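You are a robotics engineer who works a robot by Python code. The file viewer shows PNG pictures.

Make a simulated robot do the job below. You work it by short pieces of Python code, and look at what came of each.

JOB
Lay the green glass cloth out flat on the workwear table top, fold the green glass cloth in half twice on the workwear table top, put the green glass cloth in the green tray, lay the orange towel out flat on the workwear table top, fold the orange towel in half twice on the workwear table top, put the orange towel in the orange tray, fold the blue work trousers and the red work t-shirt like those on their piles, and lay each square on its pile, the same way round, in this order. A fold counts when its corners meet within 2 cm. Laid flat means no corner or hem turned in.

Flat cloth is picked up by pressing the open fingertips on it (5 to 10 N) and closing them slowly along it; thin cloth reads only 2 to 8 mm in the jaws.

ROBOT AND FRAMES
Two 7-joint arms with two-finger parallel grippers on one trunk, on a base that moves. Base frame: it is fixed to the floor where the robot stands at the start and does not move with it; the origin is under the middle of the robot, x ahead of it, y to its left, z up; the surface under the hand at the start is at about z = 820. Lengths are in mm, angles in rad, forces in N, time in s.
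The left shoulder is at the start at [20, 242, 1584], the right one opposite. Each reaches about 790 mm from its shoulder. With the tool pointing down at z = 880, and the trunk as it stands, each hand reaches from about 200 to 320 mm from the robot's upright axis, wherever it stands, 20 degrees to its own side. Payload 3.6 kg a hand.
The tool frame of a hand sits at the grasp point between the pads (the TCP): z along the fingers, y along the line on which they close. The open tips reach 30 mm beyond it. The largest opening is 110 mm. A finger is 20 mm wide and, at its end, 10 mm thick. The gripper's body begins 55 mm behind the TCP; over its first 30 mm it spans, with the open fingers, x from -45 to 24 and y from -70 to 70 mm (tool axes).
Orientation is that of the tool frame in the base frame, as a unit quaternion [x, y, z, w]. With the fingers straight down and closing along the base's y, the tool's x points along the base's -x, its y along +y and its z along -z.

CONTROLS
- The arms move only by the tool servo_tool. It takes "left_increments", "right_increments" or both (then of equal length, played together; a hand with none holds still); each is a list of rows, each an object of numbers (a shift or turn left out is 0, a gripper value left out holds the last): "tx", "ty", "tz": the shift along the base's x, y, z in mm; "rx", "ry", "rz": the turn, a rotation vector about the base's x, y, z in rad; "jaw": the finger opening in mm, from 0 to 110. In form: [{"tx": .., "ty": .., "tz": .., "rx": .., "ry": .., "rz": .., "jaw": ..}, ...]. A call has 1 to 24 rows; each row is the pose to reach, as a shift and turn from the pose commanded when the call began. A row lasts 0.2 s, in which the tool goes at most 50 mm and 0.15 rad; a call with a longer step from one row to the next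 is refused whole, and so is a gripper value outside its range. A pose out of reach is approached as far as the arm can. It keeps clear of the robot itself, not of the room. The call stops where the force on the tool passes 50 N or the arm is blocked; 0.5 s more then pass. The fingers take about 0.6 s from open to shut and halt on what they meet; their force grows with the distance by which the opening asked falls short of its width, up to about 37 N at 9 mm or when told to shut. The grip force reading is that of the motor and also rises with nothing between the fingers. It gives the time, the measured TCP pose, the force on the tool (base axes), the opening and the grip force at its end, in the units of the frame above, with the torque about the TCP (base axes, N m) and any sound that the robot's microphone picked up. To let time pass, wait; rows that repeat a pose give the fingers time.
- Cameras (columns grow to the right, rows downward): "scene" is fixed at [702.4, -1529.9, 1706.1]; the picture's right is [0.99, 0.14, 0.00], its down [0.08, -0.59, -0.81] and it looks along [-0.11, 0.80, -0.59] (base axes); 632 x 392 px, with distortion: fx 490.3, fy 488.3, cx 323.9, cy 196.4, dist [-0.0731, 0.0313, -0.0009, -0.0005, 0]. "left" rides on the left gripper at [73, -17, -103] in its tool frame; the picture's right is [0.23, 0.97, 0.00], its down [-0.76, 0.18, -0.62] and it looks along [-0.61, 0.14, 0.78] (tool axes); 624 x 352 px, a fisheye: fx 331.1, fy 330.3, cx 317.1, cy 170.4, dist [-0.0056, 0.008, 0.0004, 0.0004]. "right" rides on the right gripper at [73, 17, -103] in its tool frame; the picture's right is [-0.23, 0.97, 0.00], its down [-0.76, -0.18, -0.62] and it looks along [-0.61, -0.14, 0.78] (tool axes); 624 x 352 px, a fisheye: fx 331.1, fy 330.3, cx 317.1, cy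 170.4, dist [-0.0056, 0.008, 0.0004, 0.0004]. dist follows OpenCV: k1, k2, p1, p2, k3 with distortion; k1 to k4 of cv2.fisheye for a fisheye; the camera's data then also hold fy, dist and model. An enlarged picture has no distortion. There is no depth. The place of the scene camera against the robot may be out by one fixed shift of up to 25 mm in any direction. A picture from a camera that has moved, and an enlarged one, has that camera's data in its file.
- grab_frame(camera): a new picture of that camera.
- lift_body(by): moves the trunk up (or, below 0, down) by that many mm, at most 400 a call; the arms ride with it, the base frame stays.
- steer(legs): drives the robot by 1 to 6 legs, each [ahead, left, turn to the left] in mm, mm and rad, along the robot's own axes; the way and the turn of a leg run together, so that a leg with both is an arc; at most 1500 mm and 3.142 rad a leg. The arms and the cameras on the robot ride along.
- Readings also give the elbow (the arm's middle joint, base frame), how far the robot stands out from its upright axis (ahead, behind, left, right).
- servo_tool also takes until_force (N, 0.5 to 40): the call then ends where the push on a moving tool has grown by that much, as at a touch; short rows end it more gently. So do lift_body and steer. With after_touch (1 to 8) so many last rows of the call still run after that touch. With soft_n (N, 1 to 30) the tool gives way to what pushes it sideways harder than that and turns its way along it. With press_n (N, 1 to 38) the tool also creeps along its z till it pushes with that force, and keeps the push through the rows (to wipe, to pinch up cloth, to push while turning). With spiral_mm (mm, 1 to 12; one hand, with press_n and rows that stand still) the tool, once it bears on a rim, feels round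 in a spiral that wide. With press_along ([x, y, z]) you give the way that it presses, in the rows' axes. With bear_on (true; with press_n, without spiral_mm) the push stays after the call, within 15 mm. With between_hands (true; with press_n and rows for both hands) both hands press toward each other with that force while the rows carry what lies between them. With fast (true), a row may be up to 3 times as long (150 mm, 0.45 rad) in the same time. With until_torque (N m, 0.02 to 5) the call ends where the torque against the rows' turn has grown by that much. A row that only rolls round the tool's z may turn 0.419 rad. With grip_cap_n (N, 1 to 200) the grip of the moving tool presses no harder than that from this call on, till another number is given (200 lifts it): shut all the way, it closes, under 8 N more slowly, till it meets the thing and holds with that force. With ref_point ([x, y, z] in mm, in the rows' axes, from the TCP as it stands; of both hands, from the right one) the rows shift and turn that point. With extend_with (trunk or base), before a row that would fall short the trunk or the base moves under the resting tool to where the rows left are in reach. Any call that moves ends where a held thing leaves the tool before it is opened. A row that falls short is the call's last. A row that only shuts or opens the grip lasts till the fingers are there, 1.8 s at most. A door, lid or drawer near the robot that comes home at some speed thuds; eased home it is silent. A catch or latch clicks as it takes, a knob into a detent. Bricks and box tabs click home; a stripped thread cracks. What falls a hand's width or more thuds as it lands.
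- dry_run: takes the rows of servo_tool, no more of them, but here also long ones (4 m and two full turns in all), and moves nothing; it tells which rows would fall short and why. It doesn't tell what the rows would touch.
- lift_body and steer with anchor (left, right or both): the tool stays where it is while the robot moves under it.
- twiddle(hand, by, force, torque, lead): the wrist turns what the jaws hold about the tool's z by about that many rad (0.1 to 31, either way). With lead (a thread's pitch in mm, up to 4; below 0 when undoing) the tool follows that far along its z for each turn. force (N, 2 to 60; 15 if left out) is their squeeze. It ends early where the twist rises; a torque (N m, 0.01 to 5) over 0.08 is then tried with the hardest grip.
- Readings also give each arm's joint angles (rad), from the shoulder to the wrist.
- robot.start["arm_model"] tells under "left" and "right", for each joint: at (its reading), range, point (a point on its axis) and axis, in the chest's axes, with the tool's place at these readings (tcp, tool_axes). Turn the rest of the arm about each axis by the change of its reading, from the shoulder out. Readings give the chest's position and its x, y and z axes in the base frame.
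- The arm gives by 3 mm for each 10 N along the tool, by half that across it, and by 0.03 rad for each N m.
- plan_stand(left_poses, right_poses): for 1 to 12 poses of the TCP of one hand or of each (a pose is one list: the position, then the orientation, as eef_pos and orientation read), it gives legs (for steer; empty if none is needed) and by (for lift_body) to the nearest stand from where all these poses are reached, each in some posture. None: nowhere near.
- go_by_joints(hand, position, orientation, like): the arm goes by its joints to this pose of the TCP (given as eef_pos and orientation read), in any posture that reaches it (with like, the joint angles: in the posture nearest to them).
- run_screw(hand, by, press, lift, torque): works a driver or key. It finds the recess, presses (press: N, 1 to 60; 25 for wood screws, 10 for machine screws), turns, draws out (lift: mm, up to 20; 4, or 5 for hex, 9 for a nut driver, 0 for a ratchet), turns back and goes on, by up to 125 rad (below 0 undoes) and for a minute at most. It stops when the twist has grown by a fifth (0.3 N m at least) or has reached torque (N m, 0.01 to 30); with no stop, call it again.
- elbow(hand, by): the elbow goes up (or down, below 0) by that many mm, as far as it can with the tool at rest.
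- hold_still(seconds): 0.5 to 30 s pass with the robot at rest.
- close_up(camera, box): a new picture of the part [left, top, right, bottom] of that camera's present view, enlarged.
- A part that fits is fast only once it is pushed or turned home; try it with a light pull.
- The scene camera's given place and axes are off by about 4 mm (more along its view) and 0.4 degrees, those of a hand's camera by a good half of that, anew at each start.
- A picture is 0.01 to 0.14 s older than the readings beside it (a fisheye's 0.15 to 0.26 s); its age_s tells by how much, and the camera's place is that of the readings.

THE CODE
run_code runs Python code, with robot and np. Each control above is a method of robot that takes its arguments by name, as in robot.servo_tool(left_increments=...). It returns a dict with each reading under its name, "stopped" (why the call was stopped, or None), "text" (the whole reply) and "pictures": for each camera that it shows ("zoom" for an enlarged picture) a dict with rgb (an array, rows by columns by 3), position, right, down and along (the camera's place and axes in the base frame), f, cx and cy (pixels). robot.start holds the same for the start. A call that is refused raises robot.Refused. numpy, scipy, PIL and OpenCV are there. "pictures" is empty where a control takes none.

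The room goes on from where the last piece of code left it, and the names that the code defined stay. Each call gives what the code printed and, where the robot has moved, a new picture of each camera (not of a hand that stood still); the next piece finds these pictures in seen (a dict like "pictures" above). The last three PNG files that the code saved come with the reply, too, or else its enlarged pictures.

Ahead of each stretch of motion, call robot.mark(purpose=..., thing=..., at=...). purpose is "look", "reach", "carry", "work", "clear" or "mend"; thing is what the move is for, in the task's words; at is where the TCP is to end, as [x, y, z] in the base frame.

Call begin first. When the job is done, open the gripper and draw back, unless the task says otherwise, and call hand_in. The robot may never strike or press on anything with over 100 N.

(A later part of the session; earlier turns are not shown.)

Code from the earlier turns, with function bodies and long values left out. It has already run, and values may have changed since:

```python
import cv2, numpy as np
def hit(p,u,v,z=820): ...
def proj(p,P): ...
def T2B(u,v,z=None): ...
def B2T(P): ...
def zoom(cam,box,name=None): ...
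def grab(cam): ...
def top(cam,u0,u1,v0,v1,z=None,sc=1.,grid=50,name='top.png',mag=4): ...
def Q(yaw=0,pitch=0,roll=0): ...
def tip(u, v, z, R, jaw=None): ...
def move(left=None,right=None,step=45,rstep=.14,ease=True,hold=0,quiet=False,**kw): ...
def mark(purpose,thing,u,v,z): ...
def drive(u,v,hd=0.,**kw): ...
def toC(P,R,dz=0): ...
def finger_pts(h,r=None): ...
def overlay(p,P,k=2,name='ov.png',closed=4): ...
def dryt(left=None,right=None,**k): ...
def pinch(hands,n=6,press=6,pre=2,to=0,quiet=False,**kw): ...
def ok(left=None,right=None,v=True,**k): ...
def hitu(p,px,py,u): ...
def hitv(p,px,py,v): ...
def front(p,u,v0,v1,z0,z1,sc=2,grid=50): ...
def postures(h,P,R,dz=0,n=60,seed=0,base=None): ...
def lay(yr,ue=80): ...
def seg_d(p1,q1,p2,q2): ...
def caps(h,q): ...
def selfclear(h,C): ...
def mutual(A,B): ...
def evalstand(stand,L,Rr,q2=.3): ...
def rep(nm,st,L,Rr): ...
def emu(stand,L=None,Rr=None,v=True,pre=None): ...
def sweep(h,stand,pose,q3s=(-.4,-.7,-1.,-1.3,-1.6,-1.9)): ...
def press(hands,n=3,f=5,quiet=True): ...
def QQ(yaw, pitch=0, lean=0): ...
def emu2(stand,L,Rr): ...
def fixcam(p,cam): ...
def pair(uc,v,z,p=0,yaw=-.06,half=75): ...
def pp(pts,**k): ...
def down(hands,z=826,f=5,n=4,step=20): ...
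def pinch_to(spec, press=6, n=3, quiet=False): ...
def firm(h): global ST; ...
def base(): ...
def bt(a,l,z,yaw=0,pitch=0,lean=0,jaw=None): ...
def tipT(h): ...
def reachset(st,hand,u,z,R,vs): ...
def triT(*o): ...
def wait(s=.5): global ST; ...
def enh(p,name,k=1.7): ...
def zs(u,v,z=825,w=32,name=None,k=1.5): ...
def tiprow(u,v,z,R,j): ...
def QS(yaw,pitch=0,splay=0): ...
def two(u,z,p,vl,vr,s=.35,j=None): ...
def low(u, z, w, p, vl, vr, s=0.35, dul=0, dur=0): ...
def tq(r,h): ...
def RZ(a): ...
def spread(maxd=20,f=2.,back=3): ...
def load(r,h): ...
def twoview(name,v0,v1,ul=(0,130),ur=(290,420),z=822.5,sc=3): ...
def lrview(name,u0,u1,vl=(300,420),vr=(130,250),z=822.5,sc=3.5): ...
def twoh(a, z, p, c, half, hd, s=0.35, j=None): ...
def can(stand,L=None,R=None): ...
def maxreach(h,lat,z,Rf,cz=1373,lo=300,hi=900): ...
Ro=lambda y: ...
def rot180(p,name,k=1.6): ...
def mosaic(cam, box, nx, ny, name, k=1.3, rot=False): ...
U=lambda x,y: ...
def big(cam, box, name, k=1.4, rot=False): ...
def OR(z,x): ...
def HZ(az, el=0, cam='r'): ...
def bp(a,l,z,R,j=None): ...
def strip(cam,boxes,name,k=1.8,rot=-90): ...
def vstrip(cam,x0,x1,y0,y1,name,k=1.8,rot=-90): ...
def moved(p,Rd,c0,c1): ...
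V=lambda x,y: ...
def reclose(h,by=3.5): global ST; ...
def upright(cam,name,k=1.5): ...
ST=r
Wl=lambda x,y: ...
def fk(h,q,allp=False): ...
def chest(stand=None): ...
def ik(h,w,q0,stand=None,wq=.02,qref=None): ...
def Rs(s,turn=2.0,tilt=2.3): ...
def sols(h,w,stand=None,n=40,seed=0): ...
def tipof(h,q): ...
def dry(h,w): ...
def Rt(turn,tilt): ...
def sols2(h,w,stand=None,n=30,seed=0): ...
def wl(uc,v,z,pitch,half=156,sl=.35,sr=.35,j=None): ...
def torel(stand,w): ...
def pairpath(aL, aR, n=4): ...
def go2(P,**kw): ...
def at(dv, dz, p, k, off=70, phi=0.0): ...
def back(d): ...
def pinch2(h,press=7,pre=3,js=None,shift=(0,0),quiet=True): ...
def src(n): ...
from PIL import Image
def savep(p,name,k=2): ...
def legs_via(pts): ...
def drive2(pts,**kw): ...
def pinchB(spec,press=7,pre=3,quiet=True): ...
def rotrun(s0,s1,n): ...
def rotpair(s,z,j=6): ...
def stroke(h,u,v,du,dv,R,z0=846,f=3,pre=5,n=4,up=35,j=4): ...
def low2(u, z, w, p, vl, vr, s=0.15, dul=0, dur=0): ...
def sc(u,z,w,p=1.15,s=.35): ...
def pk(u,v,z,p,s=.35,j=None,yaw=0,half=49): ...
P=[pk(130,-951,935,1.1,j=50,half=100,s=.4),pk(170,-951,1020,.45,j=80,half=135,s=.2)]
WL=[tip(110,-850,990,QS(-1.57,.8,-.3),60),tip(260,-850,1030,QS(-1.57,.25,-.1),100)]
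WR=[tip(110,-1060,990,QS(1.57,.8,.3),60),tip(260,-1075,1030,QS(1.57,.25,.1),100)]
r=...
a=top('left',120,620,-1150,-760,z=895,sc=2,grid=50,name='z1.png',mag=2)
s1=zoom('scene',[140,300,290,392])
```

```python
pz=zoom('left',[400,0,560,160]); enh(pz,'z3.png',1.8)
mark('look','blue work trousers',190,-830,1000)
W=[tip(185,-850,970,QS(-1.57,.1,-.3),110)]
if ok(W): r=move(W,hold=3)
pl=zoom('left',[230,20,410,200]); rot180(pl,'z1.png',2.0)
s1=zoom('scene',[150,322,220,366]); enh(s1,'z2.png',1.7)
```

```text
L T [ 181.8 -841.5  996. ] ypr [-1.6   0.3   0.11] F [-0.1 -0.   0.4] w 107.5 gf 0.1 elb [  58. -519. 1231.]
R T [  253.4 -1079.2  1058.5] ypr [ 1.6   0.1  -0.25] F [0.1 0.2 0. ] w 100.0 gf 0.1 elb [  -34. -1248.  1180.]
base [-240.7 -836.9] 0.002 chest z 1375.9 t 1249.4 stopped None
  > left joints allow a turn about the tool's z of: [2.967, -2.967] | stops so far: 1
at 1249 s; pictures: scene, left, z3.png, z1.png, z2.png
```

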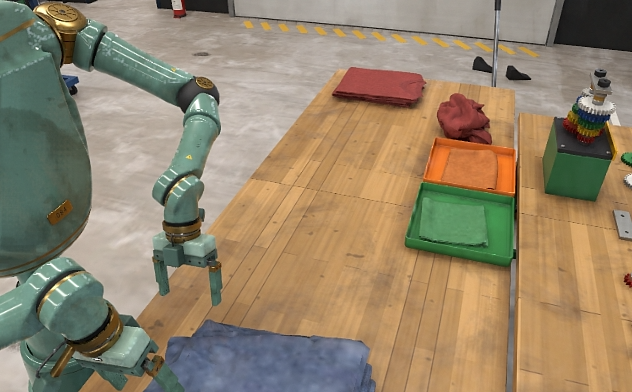

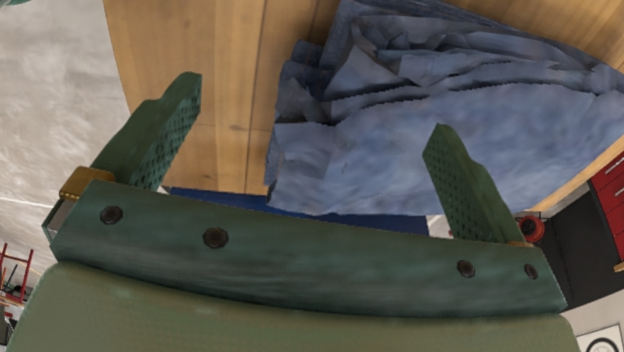

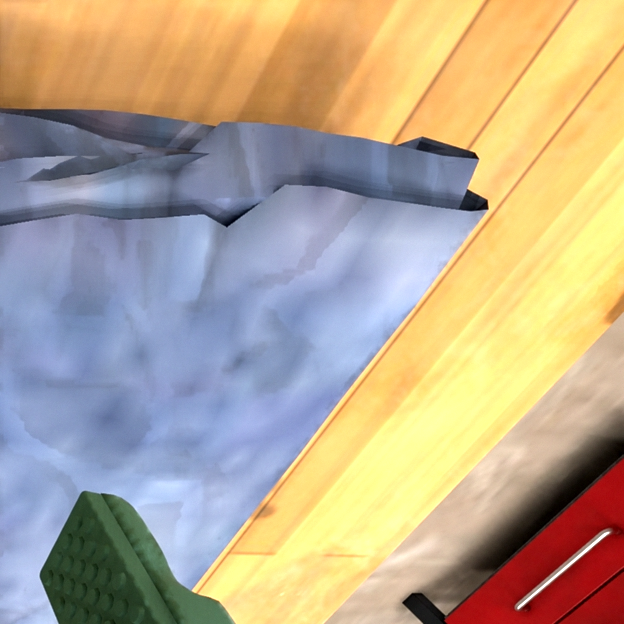

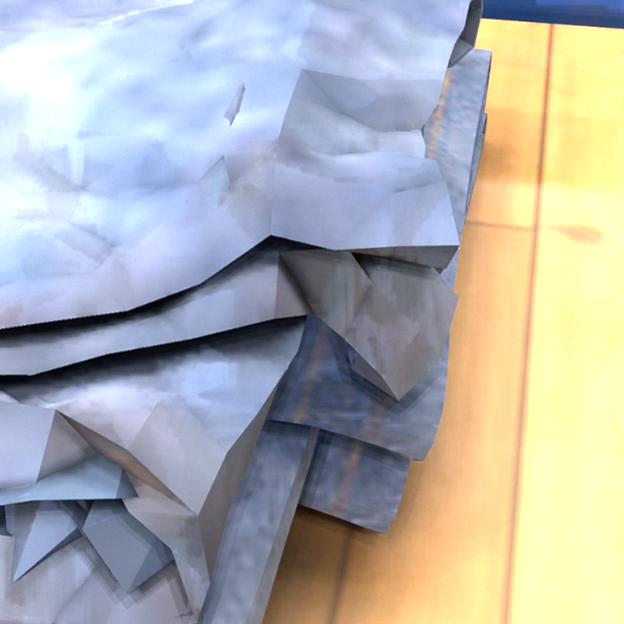

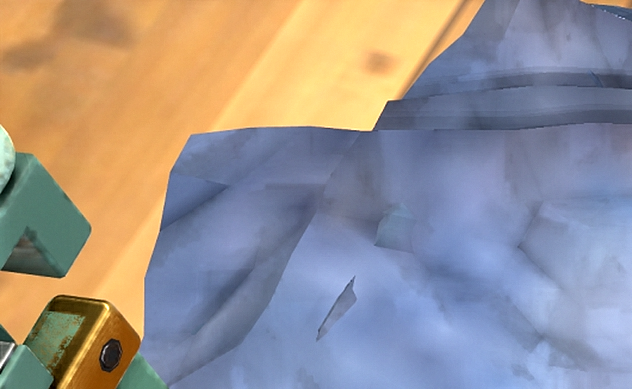

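```python
print('top',triT((s1,191,134),(pl,*U(458,247))))
print('lower',[B2T(hit(pl,*U(398,400),z)).round() for z in (860,870,880)])
for tl_ in (a,):
    for p_ in tl_:
        uv=proj(p_,T2B(np.array([178.]),np.array([-905.]),870))[0]
        if 0<uv[0]<624 and 0<uv[1]<624: print(uv); old=p_
enh(old,'z2.png',2.0)
print('kink lower',triT((s1,388,101),(pl,*U(307,316))))
```

```text
top (array([ 167.9, -917.6,  918.2]), array([2.1, 2.1]))
lower [array([ 183., -922.,  860.]), array([ 182., -913.,  870.]), array([ 181., -905.,  880.])]
[269.08 202.39]
kink lower (array([ 199.3, -893.6,  913.5]), array([1.5, 1.5]))
at 1249 s; pictures: z2.png
```

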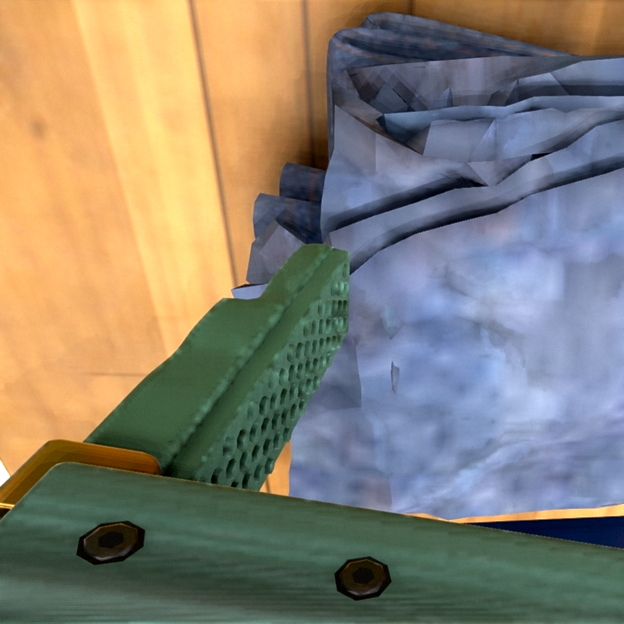

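```python
print('lower',triT((old,276,221),(pl,*U(398,400))))
print('top',triT((old,232,291),(pl,*U(458,247))))
pz=zoom('left',[330,0,510,180]); rot180(pz,'z1.png',2.0)
pz2=zoom('left',[450,0,624,174]); rot180(pz2,'z2.png',2.0)
```

```text
lower (array([ 180.9, -910.4,  874.1]), array([0.6, 0.6]))
top (array([ 169. , -916.8,  918.4]), array([0.9, 0.9]))
at 1249 s; pictures: z1.png, z2.png
```

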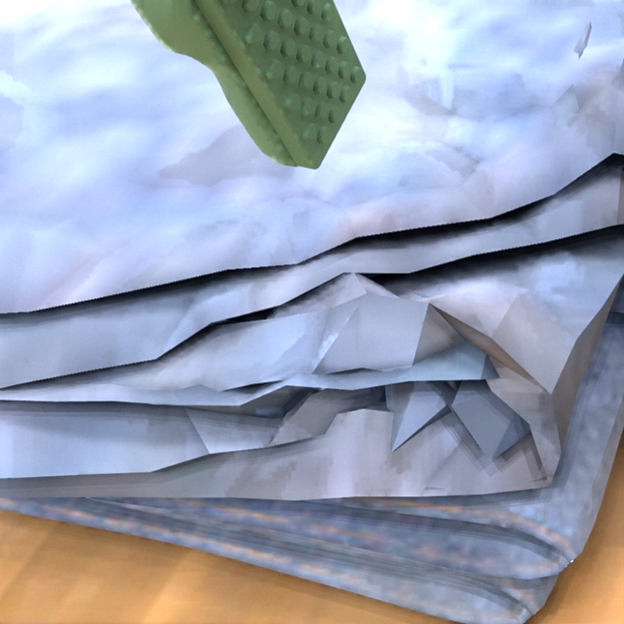

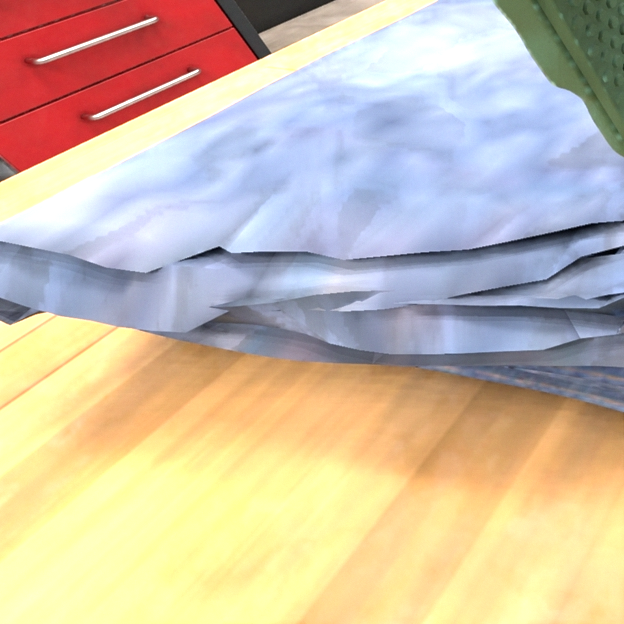

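```python
s1=zoom('scene',[328,58,432,122]); enh(s1,'z1.png',1.25)
s2=zoom('scene',[425,85,505,150]); enh(s2,'z2.png',1.25)
tl=top('scene',0,820,100,760,z=860,sc=1.5,name='z3.png',mag=6)
```

```text
at 1249 s; pictures: z1.png, z2.png, z3.png
```

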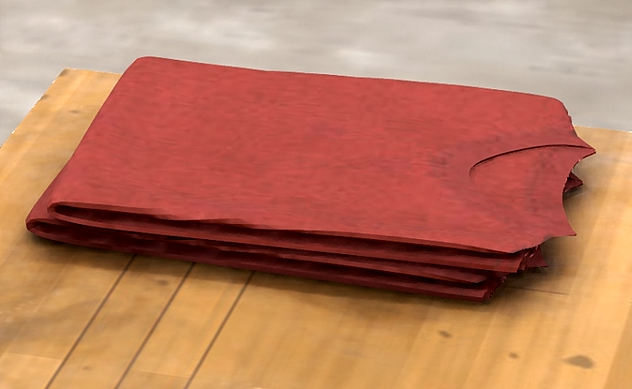

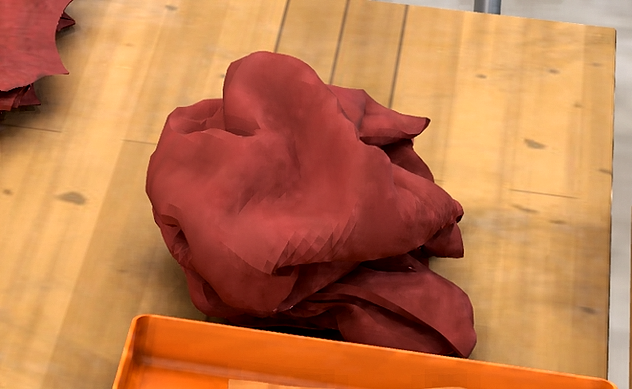

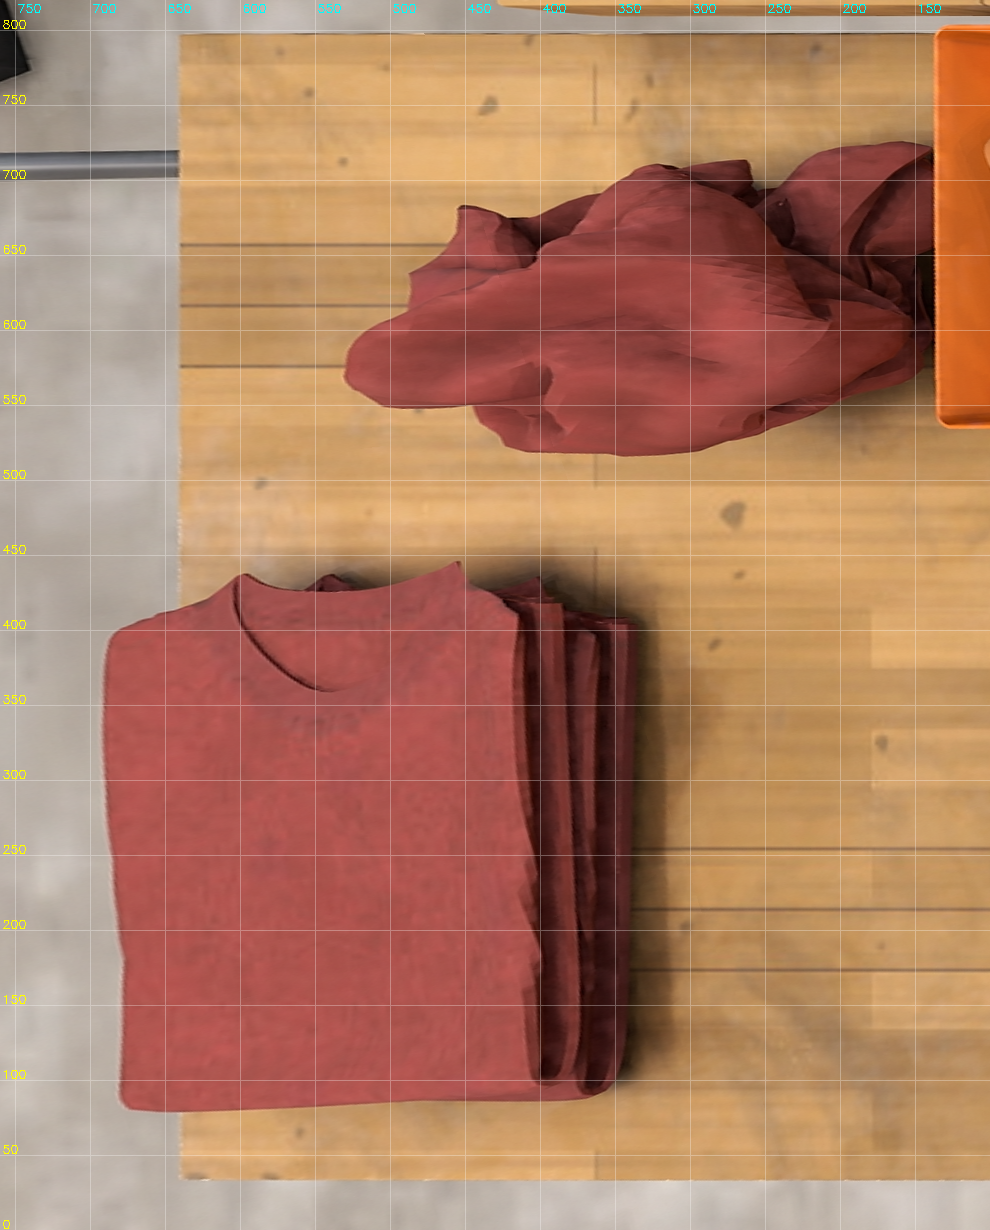

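```python
mark('reach','red work t-shirt',420,520,1010)
r=drive2([(-220,-300,-.1),(-140,260,-.6)])
W=[tip(300,300,990,QS(-1.57,.15,0),110),tip(420,520,975,QQ(-2.4,.1,0),110)]
if ok(W): r=move(W,hold=3)
pl=grab('left'); savep(pl,'z1.png',1.8)
```

```text
L T [201.7   3.1 996.5] ypr [-2.21  0.3   0.11] F [ 0.2  0.1 -0.3] w 107.5 gf 0.0 elb [ 288.  336. 1232.]
R T [ 124.3 -232.1 1058.8] ypr [ 0.98  0.1  -0.25] F [ 0.2  1.1 -0.1] w 100.0 gf 0.1 elb [-208. -204. 1177.]
base [-137.2  249.4] -0.605 chest z 1376.3 t 1256.6 stopped None
  > stops so far: 1
L T [ 417.1  521.9 1003.9] ypr [-2.39 -0.07  0.07] F [ 0.3 -0.7 -0.1] w 107.5 gf 0.1 elb [ 217.  676. 1362.]
R T [ 124.1 -230.4 1059.2] ypr [ 0.98  0.1  -0.25] F [ 0.1 -0.1  0.4] w 100.0 gf 0.0 elb [-209. -201. 1177.]
base [-137.3  249.2] -0.605 chest z 1374.5 t 1260.0 stopped None
  > left joints allow a turn about the tool's z of: [1.745, -4.189] | stops so far: 1
at 1260 s; pictures: scene, right, left, z1.png
```

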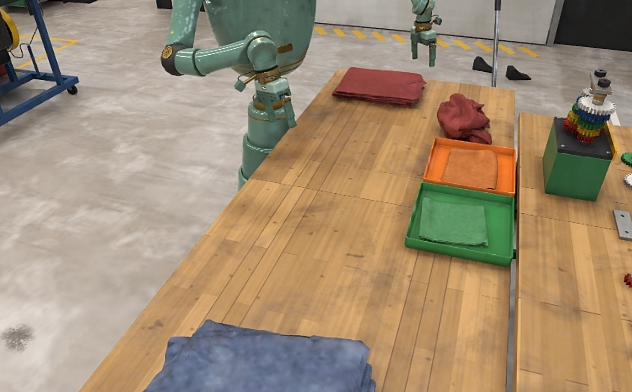

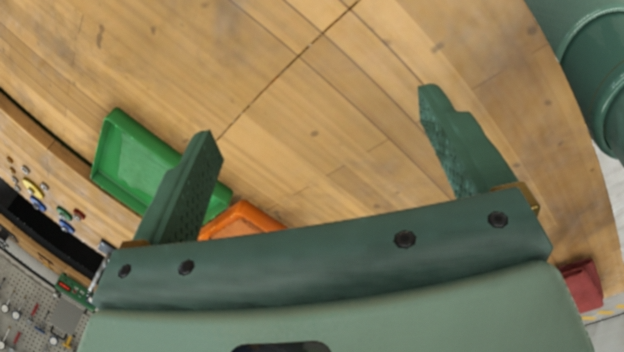

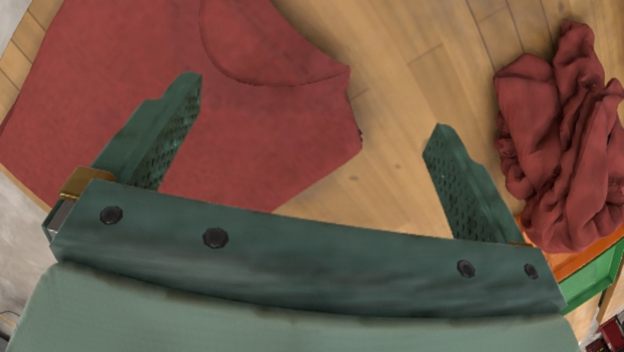

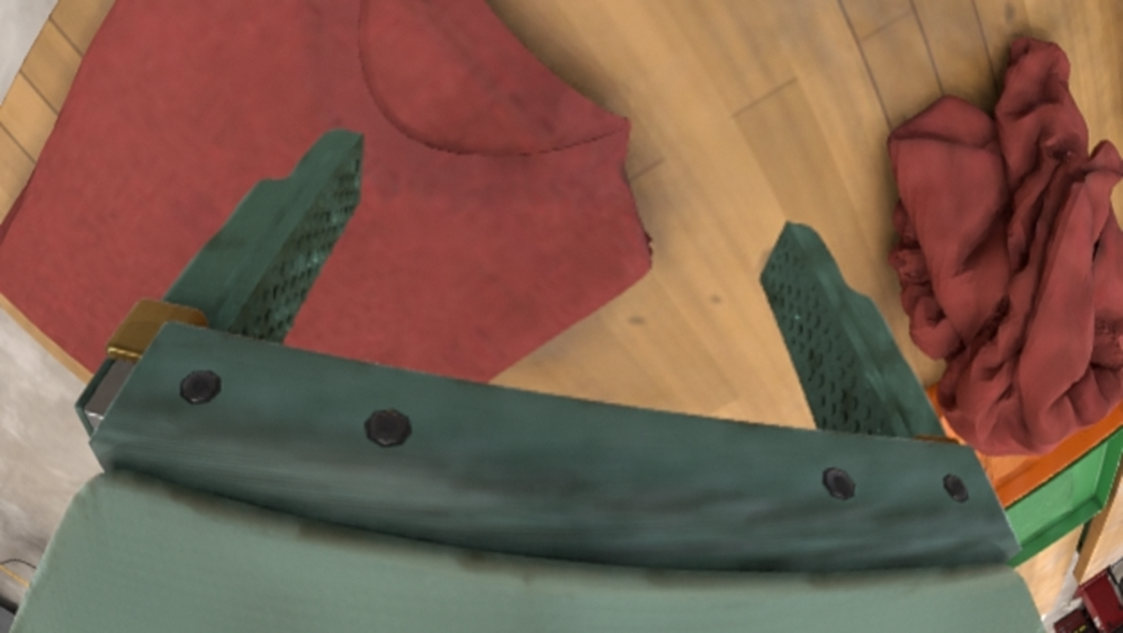

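```python
print('collar R',triT((s1,576,235),(pl,349,66)))
print('shoulder R',triT((s1,517,250),(pl,362,149)))
print('near R',triT((s1,48,208),(pl,1,155)))
print('neck low',triT((s1,470,175),(pl,200,25)))
spile=s1; plpile=pl
tl=top('left',50,480,380,720,z=868,sc=2,grid=50,name='z3.png',mag=2)
W=[tip(500,440,1010,QQ(-1.9,.25,0),110),tip(545,400,1020,QQ(-1.57,.3,0),110)]
if ok(W): r=move(W,hold=3)
pl=zoom('left',[180,0,440,260]); rot180(pl,'z1.png',1.6)
```

```text
collar R (array([443.8, 486.5, 845.5]), array([1.3, 1.3]))
shoulder R (array([413.3, 417.9, 860.7]), array([0.7, 0.7]))
near R (array([ -7.6, 684.2, 753.8]), array([31.8, 31.8]))
neck low (array([358.2, 589.7, 832.9]), array([6.6, 6.6]))
L T [ 535.7  402.  1048.2] ypr [-1.57 -0.    0.3 ] F [-0.5 -0.2 -0.2] w 107.5 gf 0.0 elb [ 289.  596. 1330.]
R T [ 124.1 -230.4 1059.2] ypr [ 0.98  0.1  -0.25] F [-0.2  0.3  0.4] w 100.0 gf 0.2 elb [-205. -203. 1177.]
base [-137.3  249.2] -0.605 chest z 1374.7 t 1262.6 stopped None
  > left joints allow a turn about the tool's z of: [2.793, -3.142] | stops so far: 1
at 1263 s; pictures: scene, left, z3.png, z1.png
```

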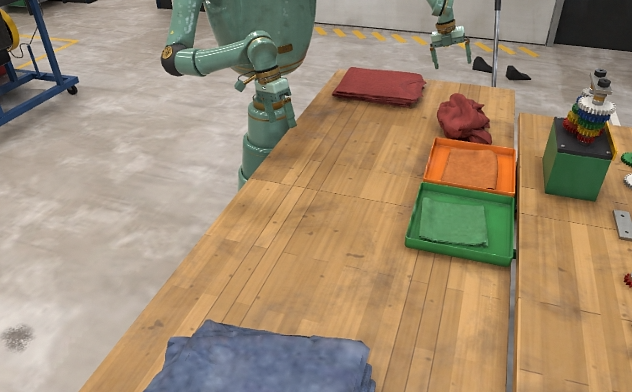

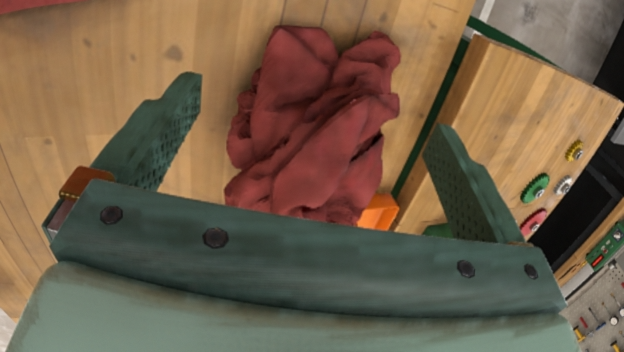

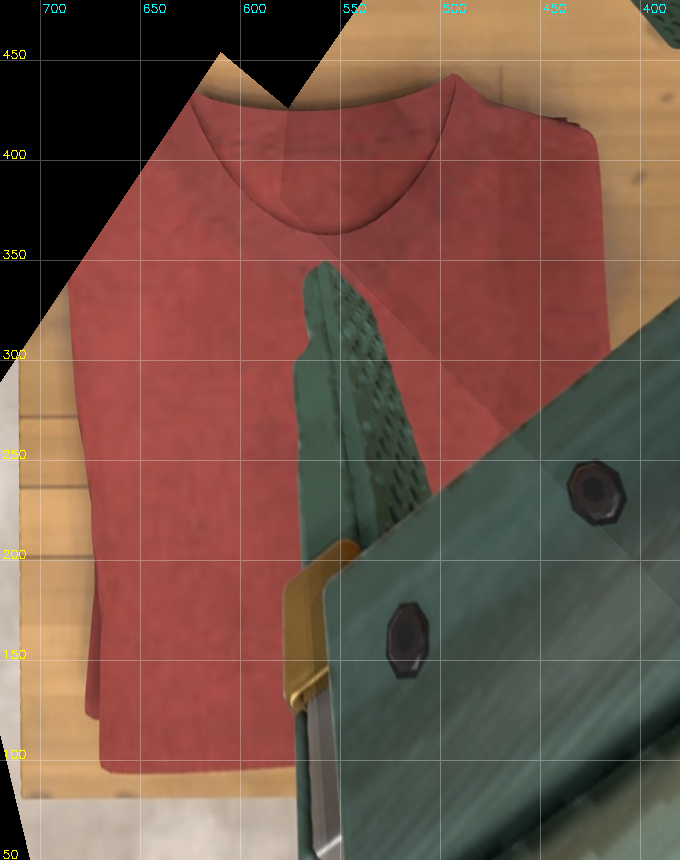

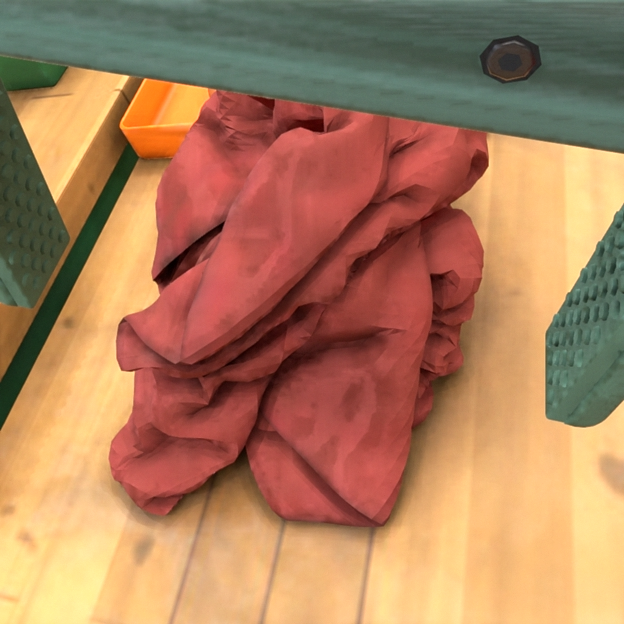

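```python
pa=zoom('left',[235,10,345,120]); rot180(pa,'z1.png',1.8)
pb=zoom('left',[310,20,420,130]); rot180(pb,'z2.png',1.8)
s2=zoom('scene',[432,90,496,130]); enh(s2,'z3.png',1.4)
```

```text
at 1263 s; pictures: z1.png, z2.png, z3.png
```

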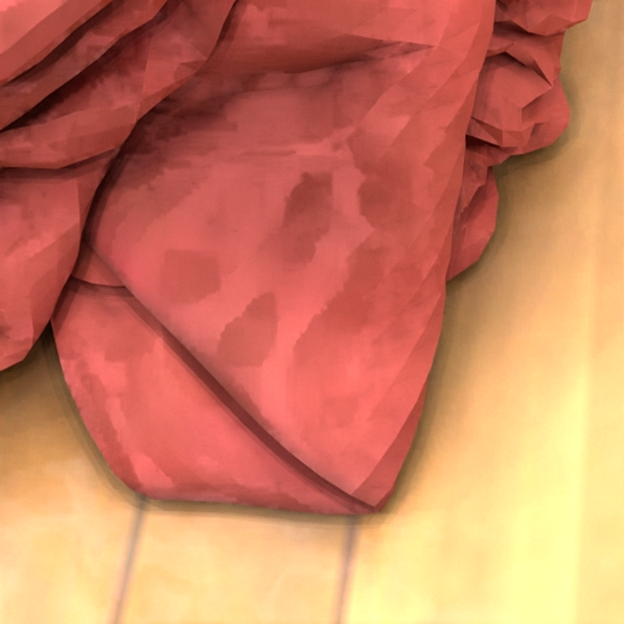

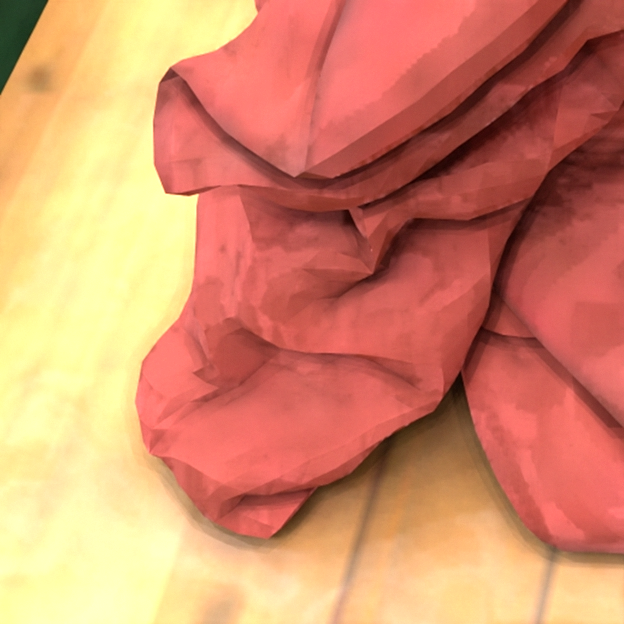

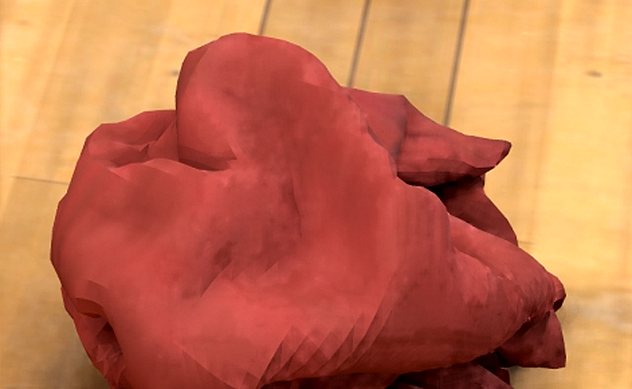

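```python
print(triT((pa,*U(375,510)),(plpile,495,75)))
print(B2T(hit(pa,*U(375,510),826)),B2T(hit(pa,*U(145,497),823)),B2T(hit(pa,*U(85,240),835)),B2T(hit(pa,*U(448,280),835)))
print(triT((pb,*U(175,68)),(s2,511,145)))
tl=top('left',480,680,380,580,z=828,sc=4,grid=25,name='z1.png',mag=4)
```

```text
(array([568.8, 389.9, 829.9]), array([2.7, 2.7]))
[567.19 387.87 826.  ] [613.09 391.5  823.  ] [634.5  346.22 835.  ] [557.22 346.5  835.  ]
(array([679.5, 339.4, 909.1]), array([1.8, 1.8]))
at 1263 s; pictures: z1.png
```

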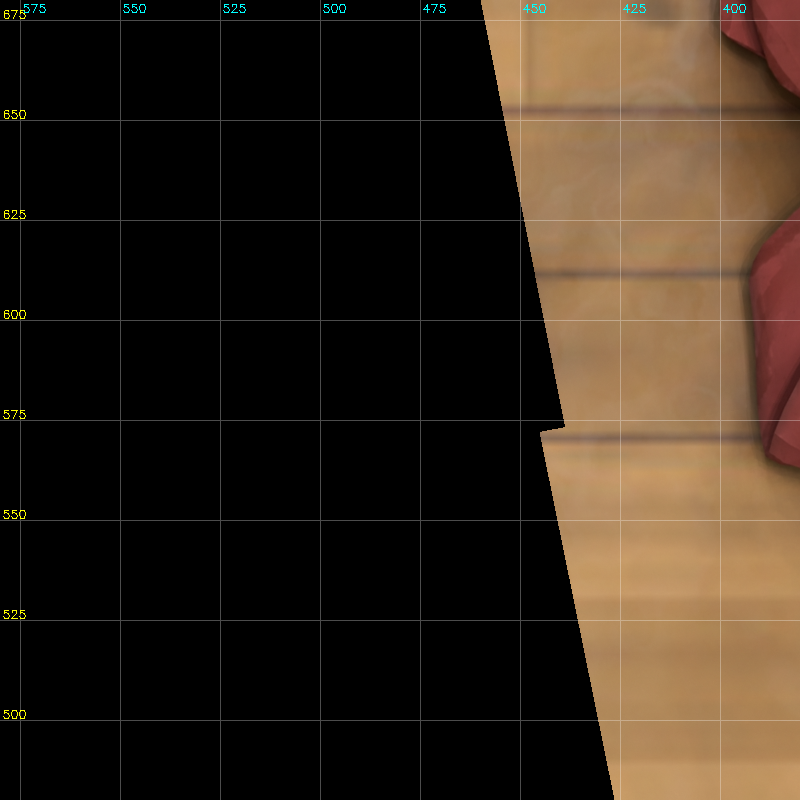

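```python
mark('reach','red work t-shirt',572,384,855)
R1=QQ(0,.3,-.12)
W=[tip(555,410,960,QQ(-.7,.3,-.15),60),tip(577,384,870,R1,38),tip(579,379,829,R1,38)]
if ok(W+[tip(581,379,820,R1,38)]):
    r=move(W,step=35,quiet=True)
    r=pinch2('left',press=6,shift=(0,-6))
wait(.5)
pa=zoom('left',[230,0,420,190]); rot180(pa,'z1.png',1.8)
```

```text
left: Fz -5.2 y-load 2 tipz 826.55 roll -0.118 w 1.9 gf 13.5
at 1269 s; pictures: scene, left, z1.png
```

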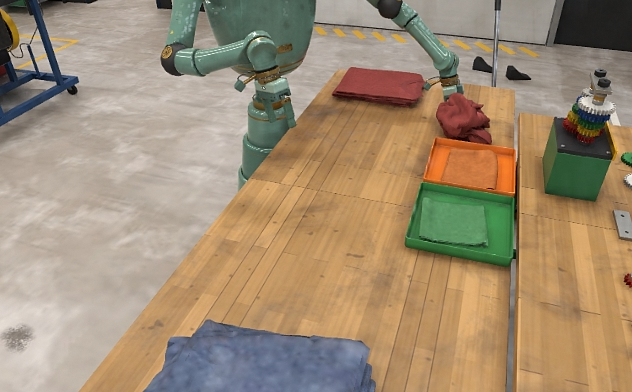

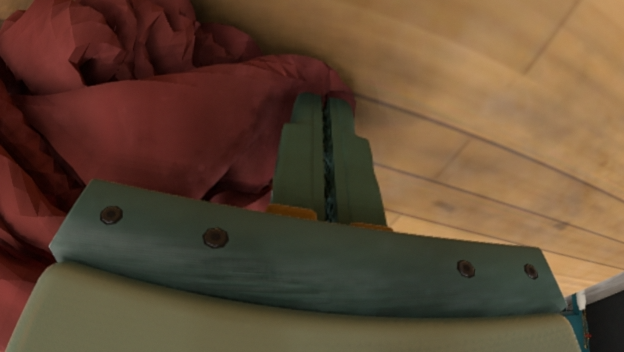

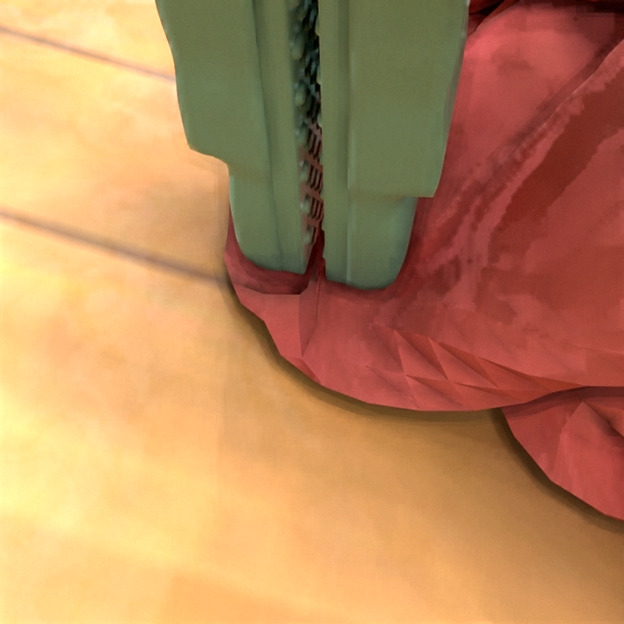

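```python
reclose('left')
mark('carry','red work t-shirt',440,300,1280)
W=[tip(575,372,900,QQ(0,.35,-.1)),tip(540,340,1080,QQ(-.2,.5,-.1)),tip(480,300,1260,QQ(-.4,.7,-.1))]
if ok(W): r=move(W,hold=2)
```

```text
left 1.5 36.7
L T [ 461.6  301.4 1281.8] ypr [-0.44  0.68  0.2 ] F [-0.   0.1 -0.9] w 1.5 gf 36.6 elb [ 290.  599. 1385.]
R T [ 124.1 -232.1 1059.2] ypr [ 0.98  0.1  -0.25] F [0.6 0.3 0.5] w 100.0 gf 0.1 elb [-206. -201. 1174.]
base [-137.3  249.2] -0.605 chest z 1375.6 t 1273.4 stopped None
  > left joints allow a turn about the tool's z of: [4.712, -1.222] | stops so far: 1
at 1274 s; pictures: scene, left
```

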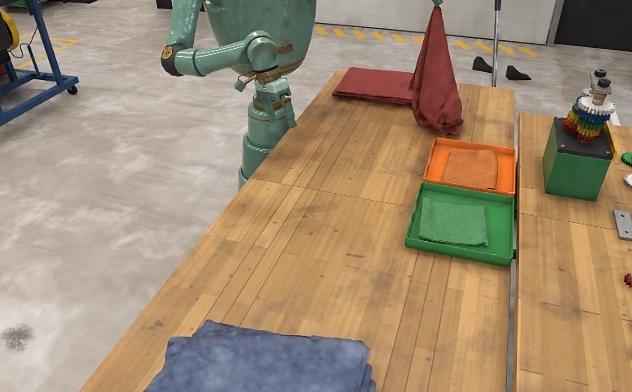

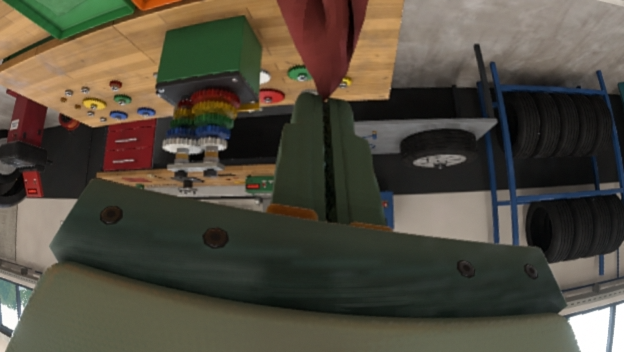

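```python
mark('carry','red work t-shirt',370,230,1500)
W=[tip(440,280,1400,QQ(-.5,1.0,-.15)),tip(400,220,1500,QQ(-.6,1.15,-.3))]
W=[tip(440,280,1400,Q(-.5,1.0)),tip(400,200,1500,Q(-.6,1.25))]
if ok(W): r=move(W,hold=3)
s2=zoom('scene',[340,0,500,150]); enh(s2,'z3.png',1.4)
```

```text
L T [ 376.6  212.6 1507.2] ypr [-0.61  1.25  0.01] F [-0.  -0.9 -1.2] w 1.5 gf 37.5 elb [ 304.  567. 1444.]
R T [ 124.2 -232.4 1059.1] ypr [ 0.98  0.1  -0.25] F [-0.7  0.5 -0.3] w 100.0 gf 0.1 elb [-206. -201. 1174.]
base [-137.3  249.2] -0.605 chest z 1374.7 t 1276.6 stopped None
  > left joints allow a turn about the tool's z of: [4.538, -1.222] | stops so far: 1
at 1277 s; pictures: scene, left, z3.png
```

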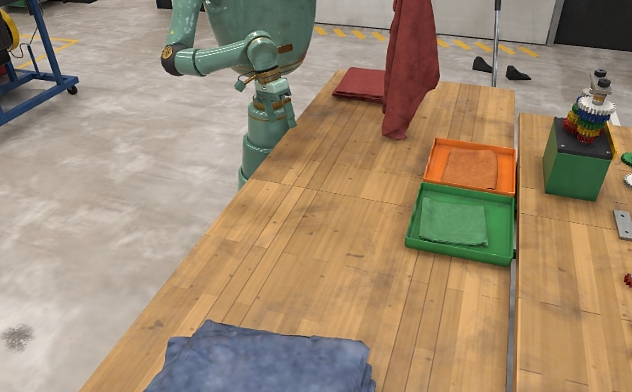

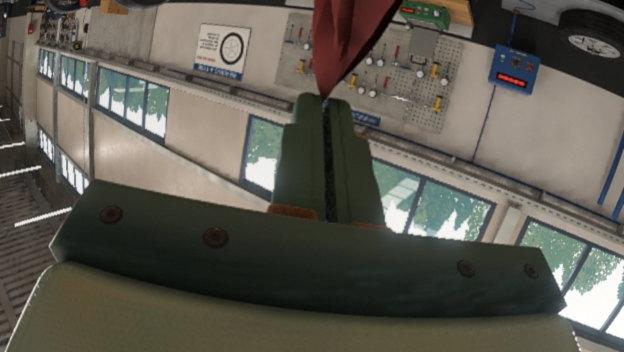

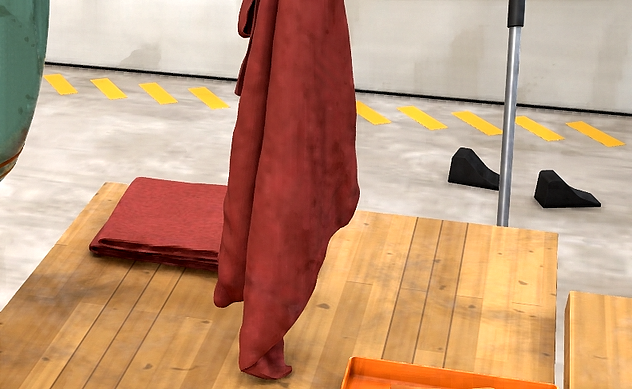

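```python
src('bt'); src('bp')
mark('carry','red work t-shirt',230,-420,1540)
W=[bt(560,80,1535,0,1.3)]
if ok(W):
    r=move(W,quiet=True)
    r=drive(-300,-480,0)
wait(1.5)
big('scene',[200,0,360,290],'z1.png',1.4)
```

```text
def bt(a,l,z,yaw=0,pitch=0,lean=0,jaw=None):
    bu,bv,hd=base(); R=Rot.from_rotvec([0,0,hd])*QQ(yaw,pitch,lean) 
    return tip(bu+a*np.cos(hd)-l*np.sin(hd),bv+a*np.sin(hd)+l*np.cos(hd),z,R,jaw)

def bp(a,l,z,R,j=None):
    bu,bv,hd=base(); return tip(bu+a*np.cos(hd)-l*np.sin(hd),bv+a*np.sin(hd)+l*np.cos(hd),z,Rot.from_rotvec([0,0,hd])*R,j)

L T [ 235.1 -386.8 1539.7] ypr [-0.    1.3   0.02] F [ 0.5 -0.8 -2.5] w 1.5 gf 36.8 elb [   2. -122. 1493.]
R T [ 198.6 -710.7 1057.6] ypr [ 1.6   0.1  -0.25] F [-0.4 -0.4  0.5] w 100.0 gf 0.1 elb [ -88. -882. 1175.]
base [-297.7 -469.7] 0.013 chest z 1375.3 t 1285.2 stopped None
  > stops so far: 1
at 1287 s; pictures: scene, right, left, z1.png
```

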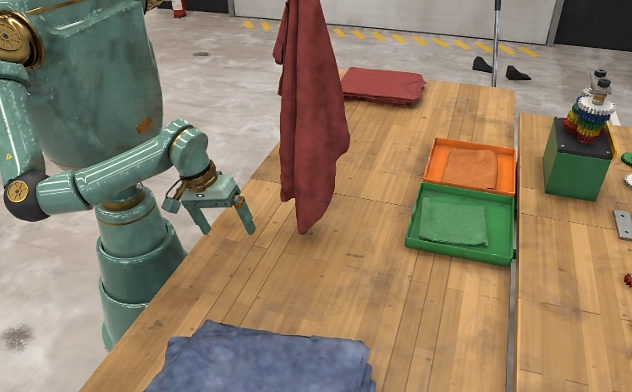

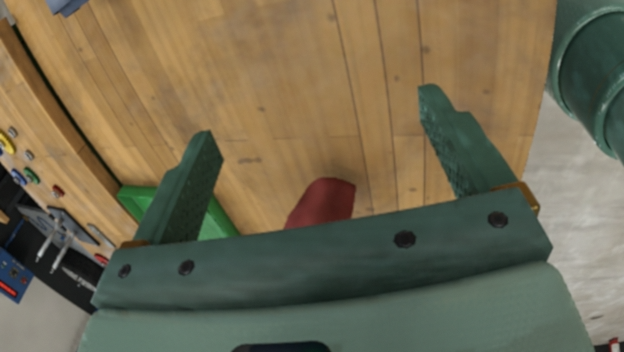

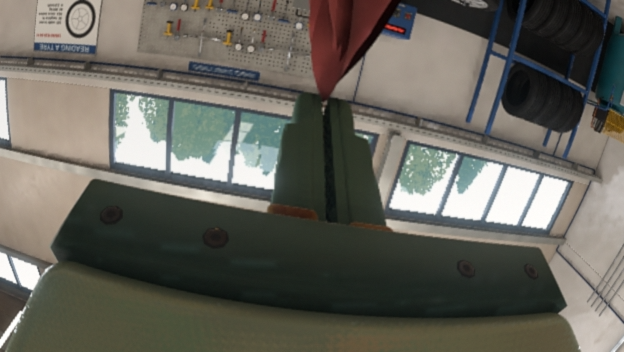

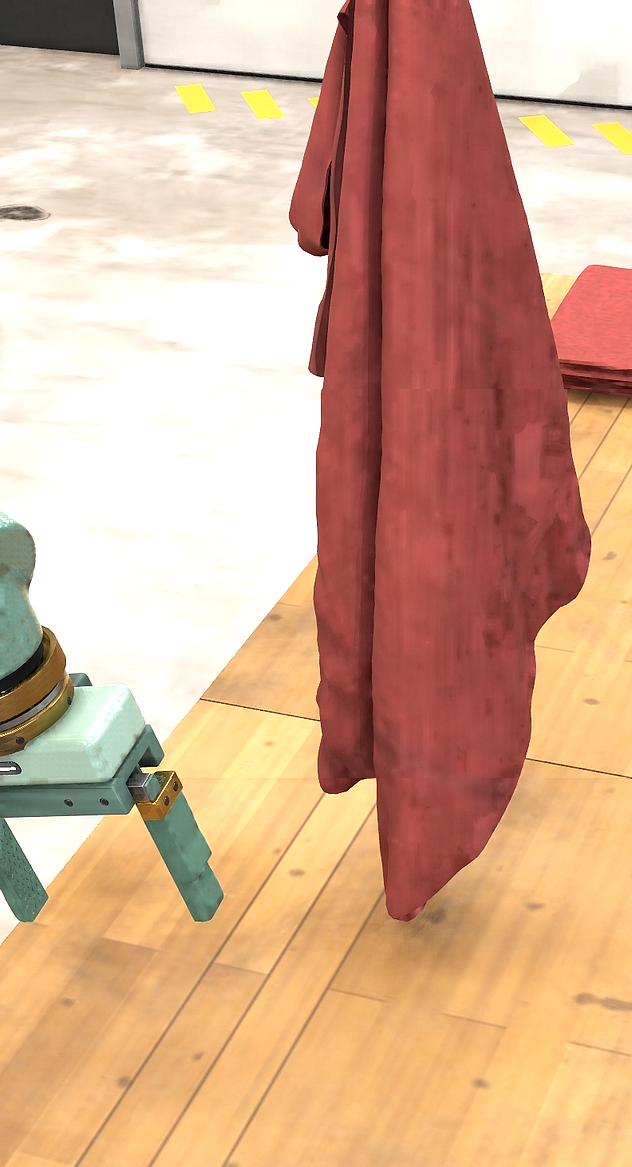

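```python
def tiles(cam,boxes,name,k=1.5,cols=2):
    ims=[np.clip((zoom(cam,b)['rgb'].astype(float)-10)*k,0,255).astype(np.uint8) for b in boxes]
    h=min(i.shape[0] for i in ims); w=min(i.shape[1] for i in ims); ims=[i[:h,:w] for i in ims]
    while len(ims)%cols: ims.append(np.zeros_like(ims[0]))
    Image.fromarray(np.vstack([np.hstack(ims[i:i+cols]) for i in range(0,len(ims),cols)])).save(name)
tiles('scene',[[255,0,335,50],[255,48,335,98],[270,165,350,215],[275,195,345,238],[295,115,365,159],[270,100,340,144]],'z1.png',1.6)
pa=zoom('left',[240,0,420,180]); rot180(pa,'z2.png',2.5)
```

```text
at 1287 s; pictures: z1.png, z2.png
```

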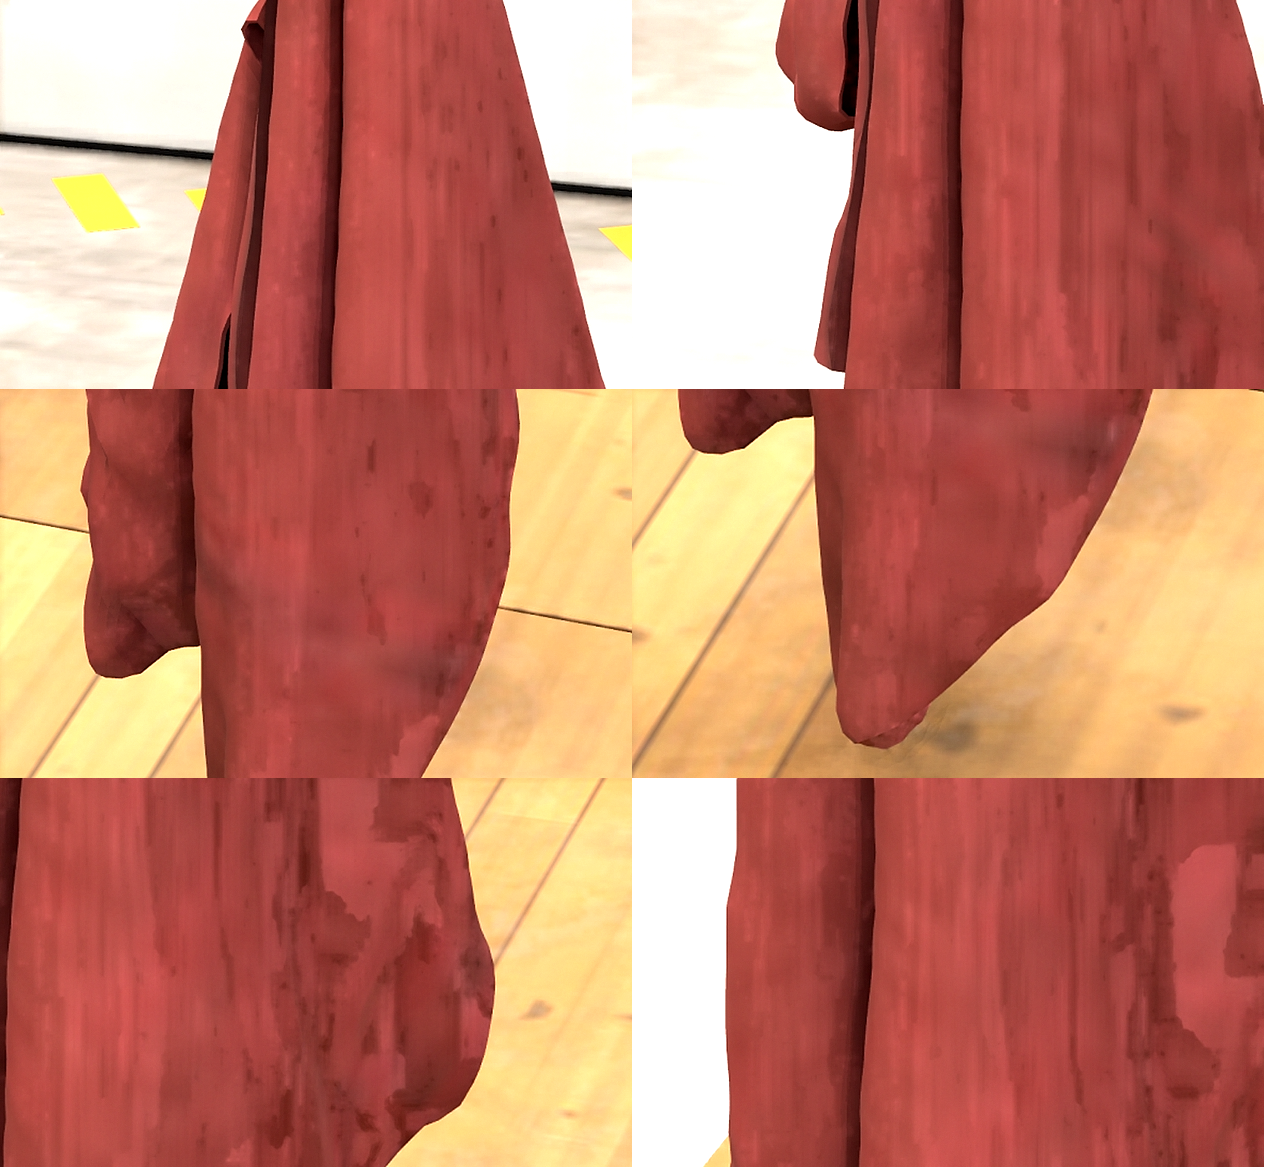

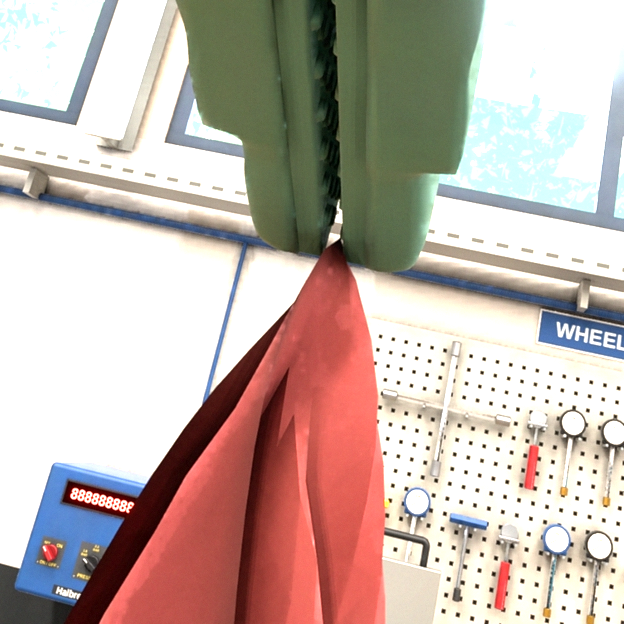

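```python
mark('reach','red work t-shirt',130,-480,1220)
for cam in ('u','d'):
  for az in (.5,.8,1.1):
    W=[tip(170,-640,1130,HZ(az,-.7,cam),80),tip(130,-500,1210,HZ(az,-.1,cam),70),tip(215,-400,1230,HZ(az,-.1,cam),70)]
    print(cam,az,dry('right',W))
print(ST['right_joint angles'])
```

```text
u 0.5 (24, 'every row is in reach')
u 0.8 (26, 'every row is in reach')
u 1.1 (27, "right hand would fall short: row 19, 20, 21, 22, 23, 24 (row 19: the arm would meet the robot's body; short by 22.0 mm and 0.105 rad; another posture of the arm reaches t")
d 0.5 (18, 'every row is in reach')
d 0.8 (16, 'every row is in reach')
d 1.1 (15, 'every row is in reach')
[0.653, 0.628, -0.625, 1.73, 1.445, -1.96, -0.323]
at 1287 s; pictures: scene
```

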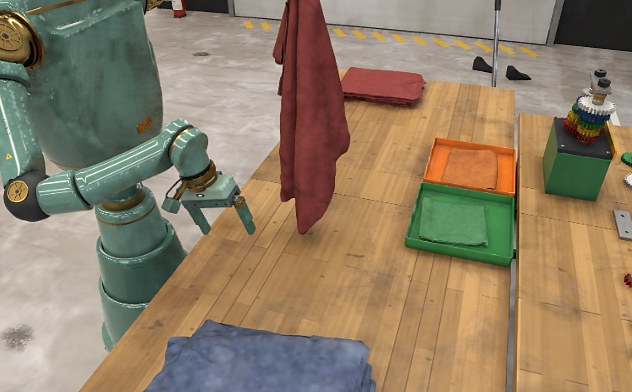

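```python
W=[tip(150,-660,1120,HZ(.55,-.8,'d'),90),tip(90,-500,1215,HZ(.6,-.05,'d'),100)]
if ok(None,W): r=move(None,W,hold=4)
pr=grab('right'); rot180(pr,'z1.png',1.6)
pz=zoom('right',[190,0,430,240]); rot180(pz,'z2.png',2.0)
```

```text
15 rows: right hand would fall short: row 13, 14, 15 (row 13: joint 4 at its end (1 is at the shoulder); short by 20.0 mm and 0.07 rad; the last pose is in reach with the trunk moved by 50.0 mm; with extend_with the robot looks for a place from which the rows are in reach)
at 1287 s; pictures: scene, z1.png, z2.png
```

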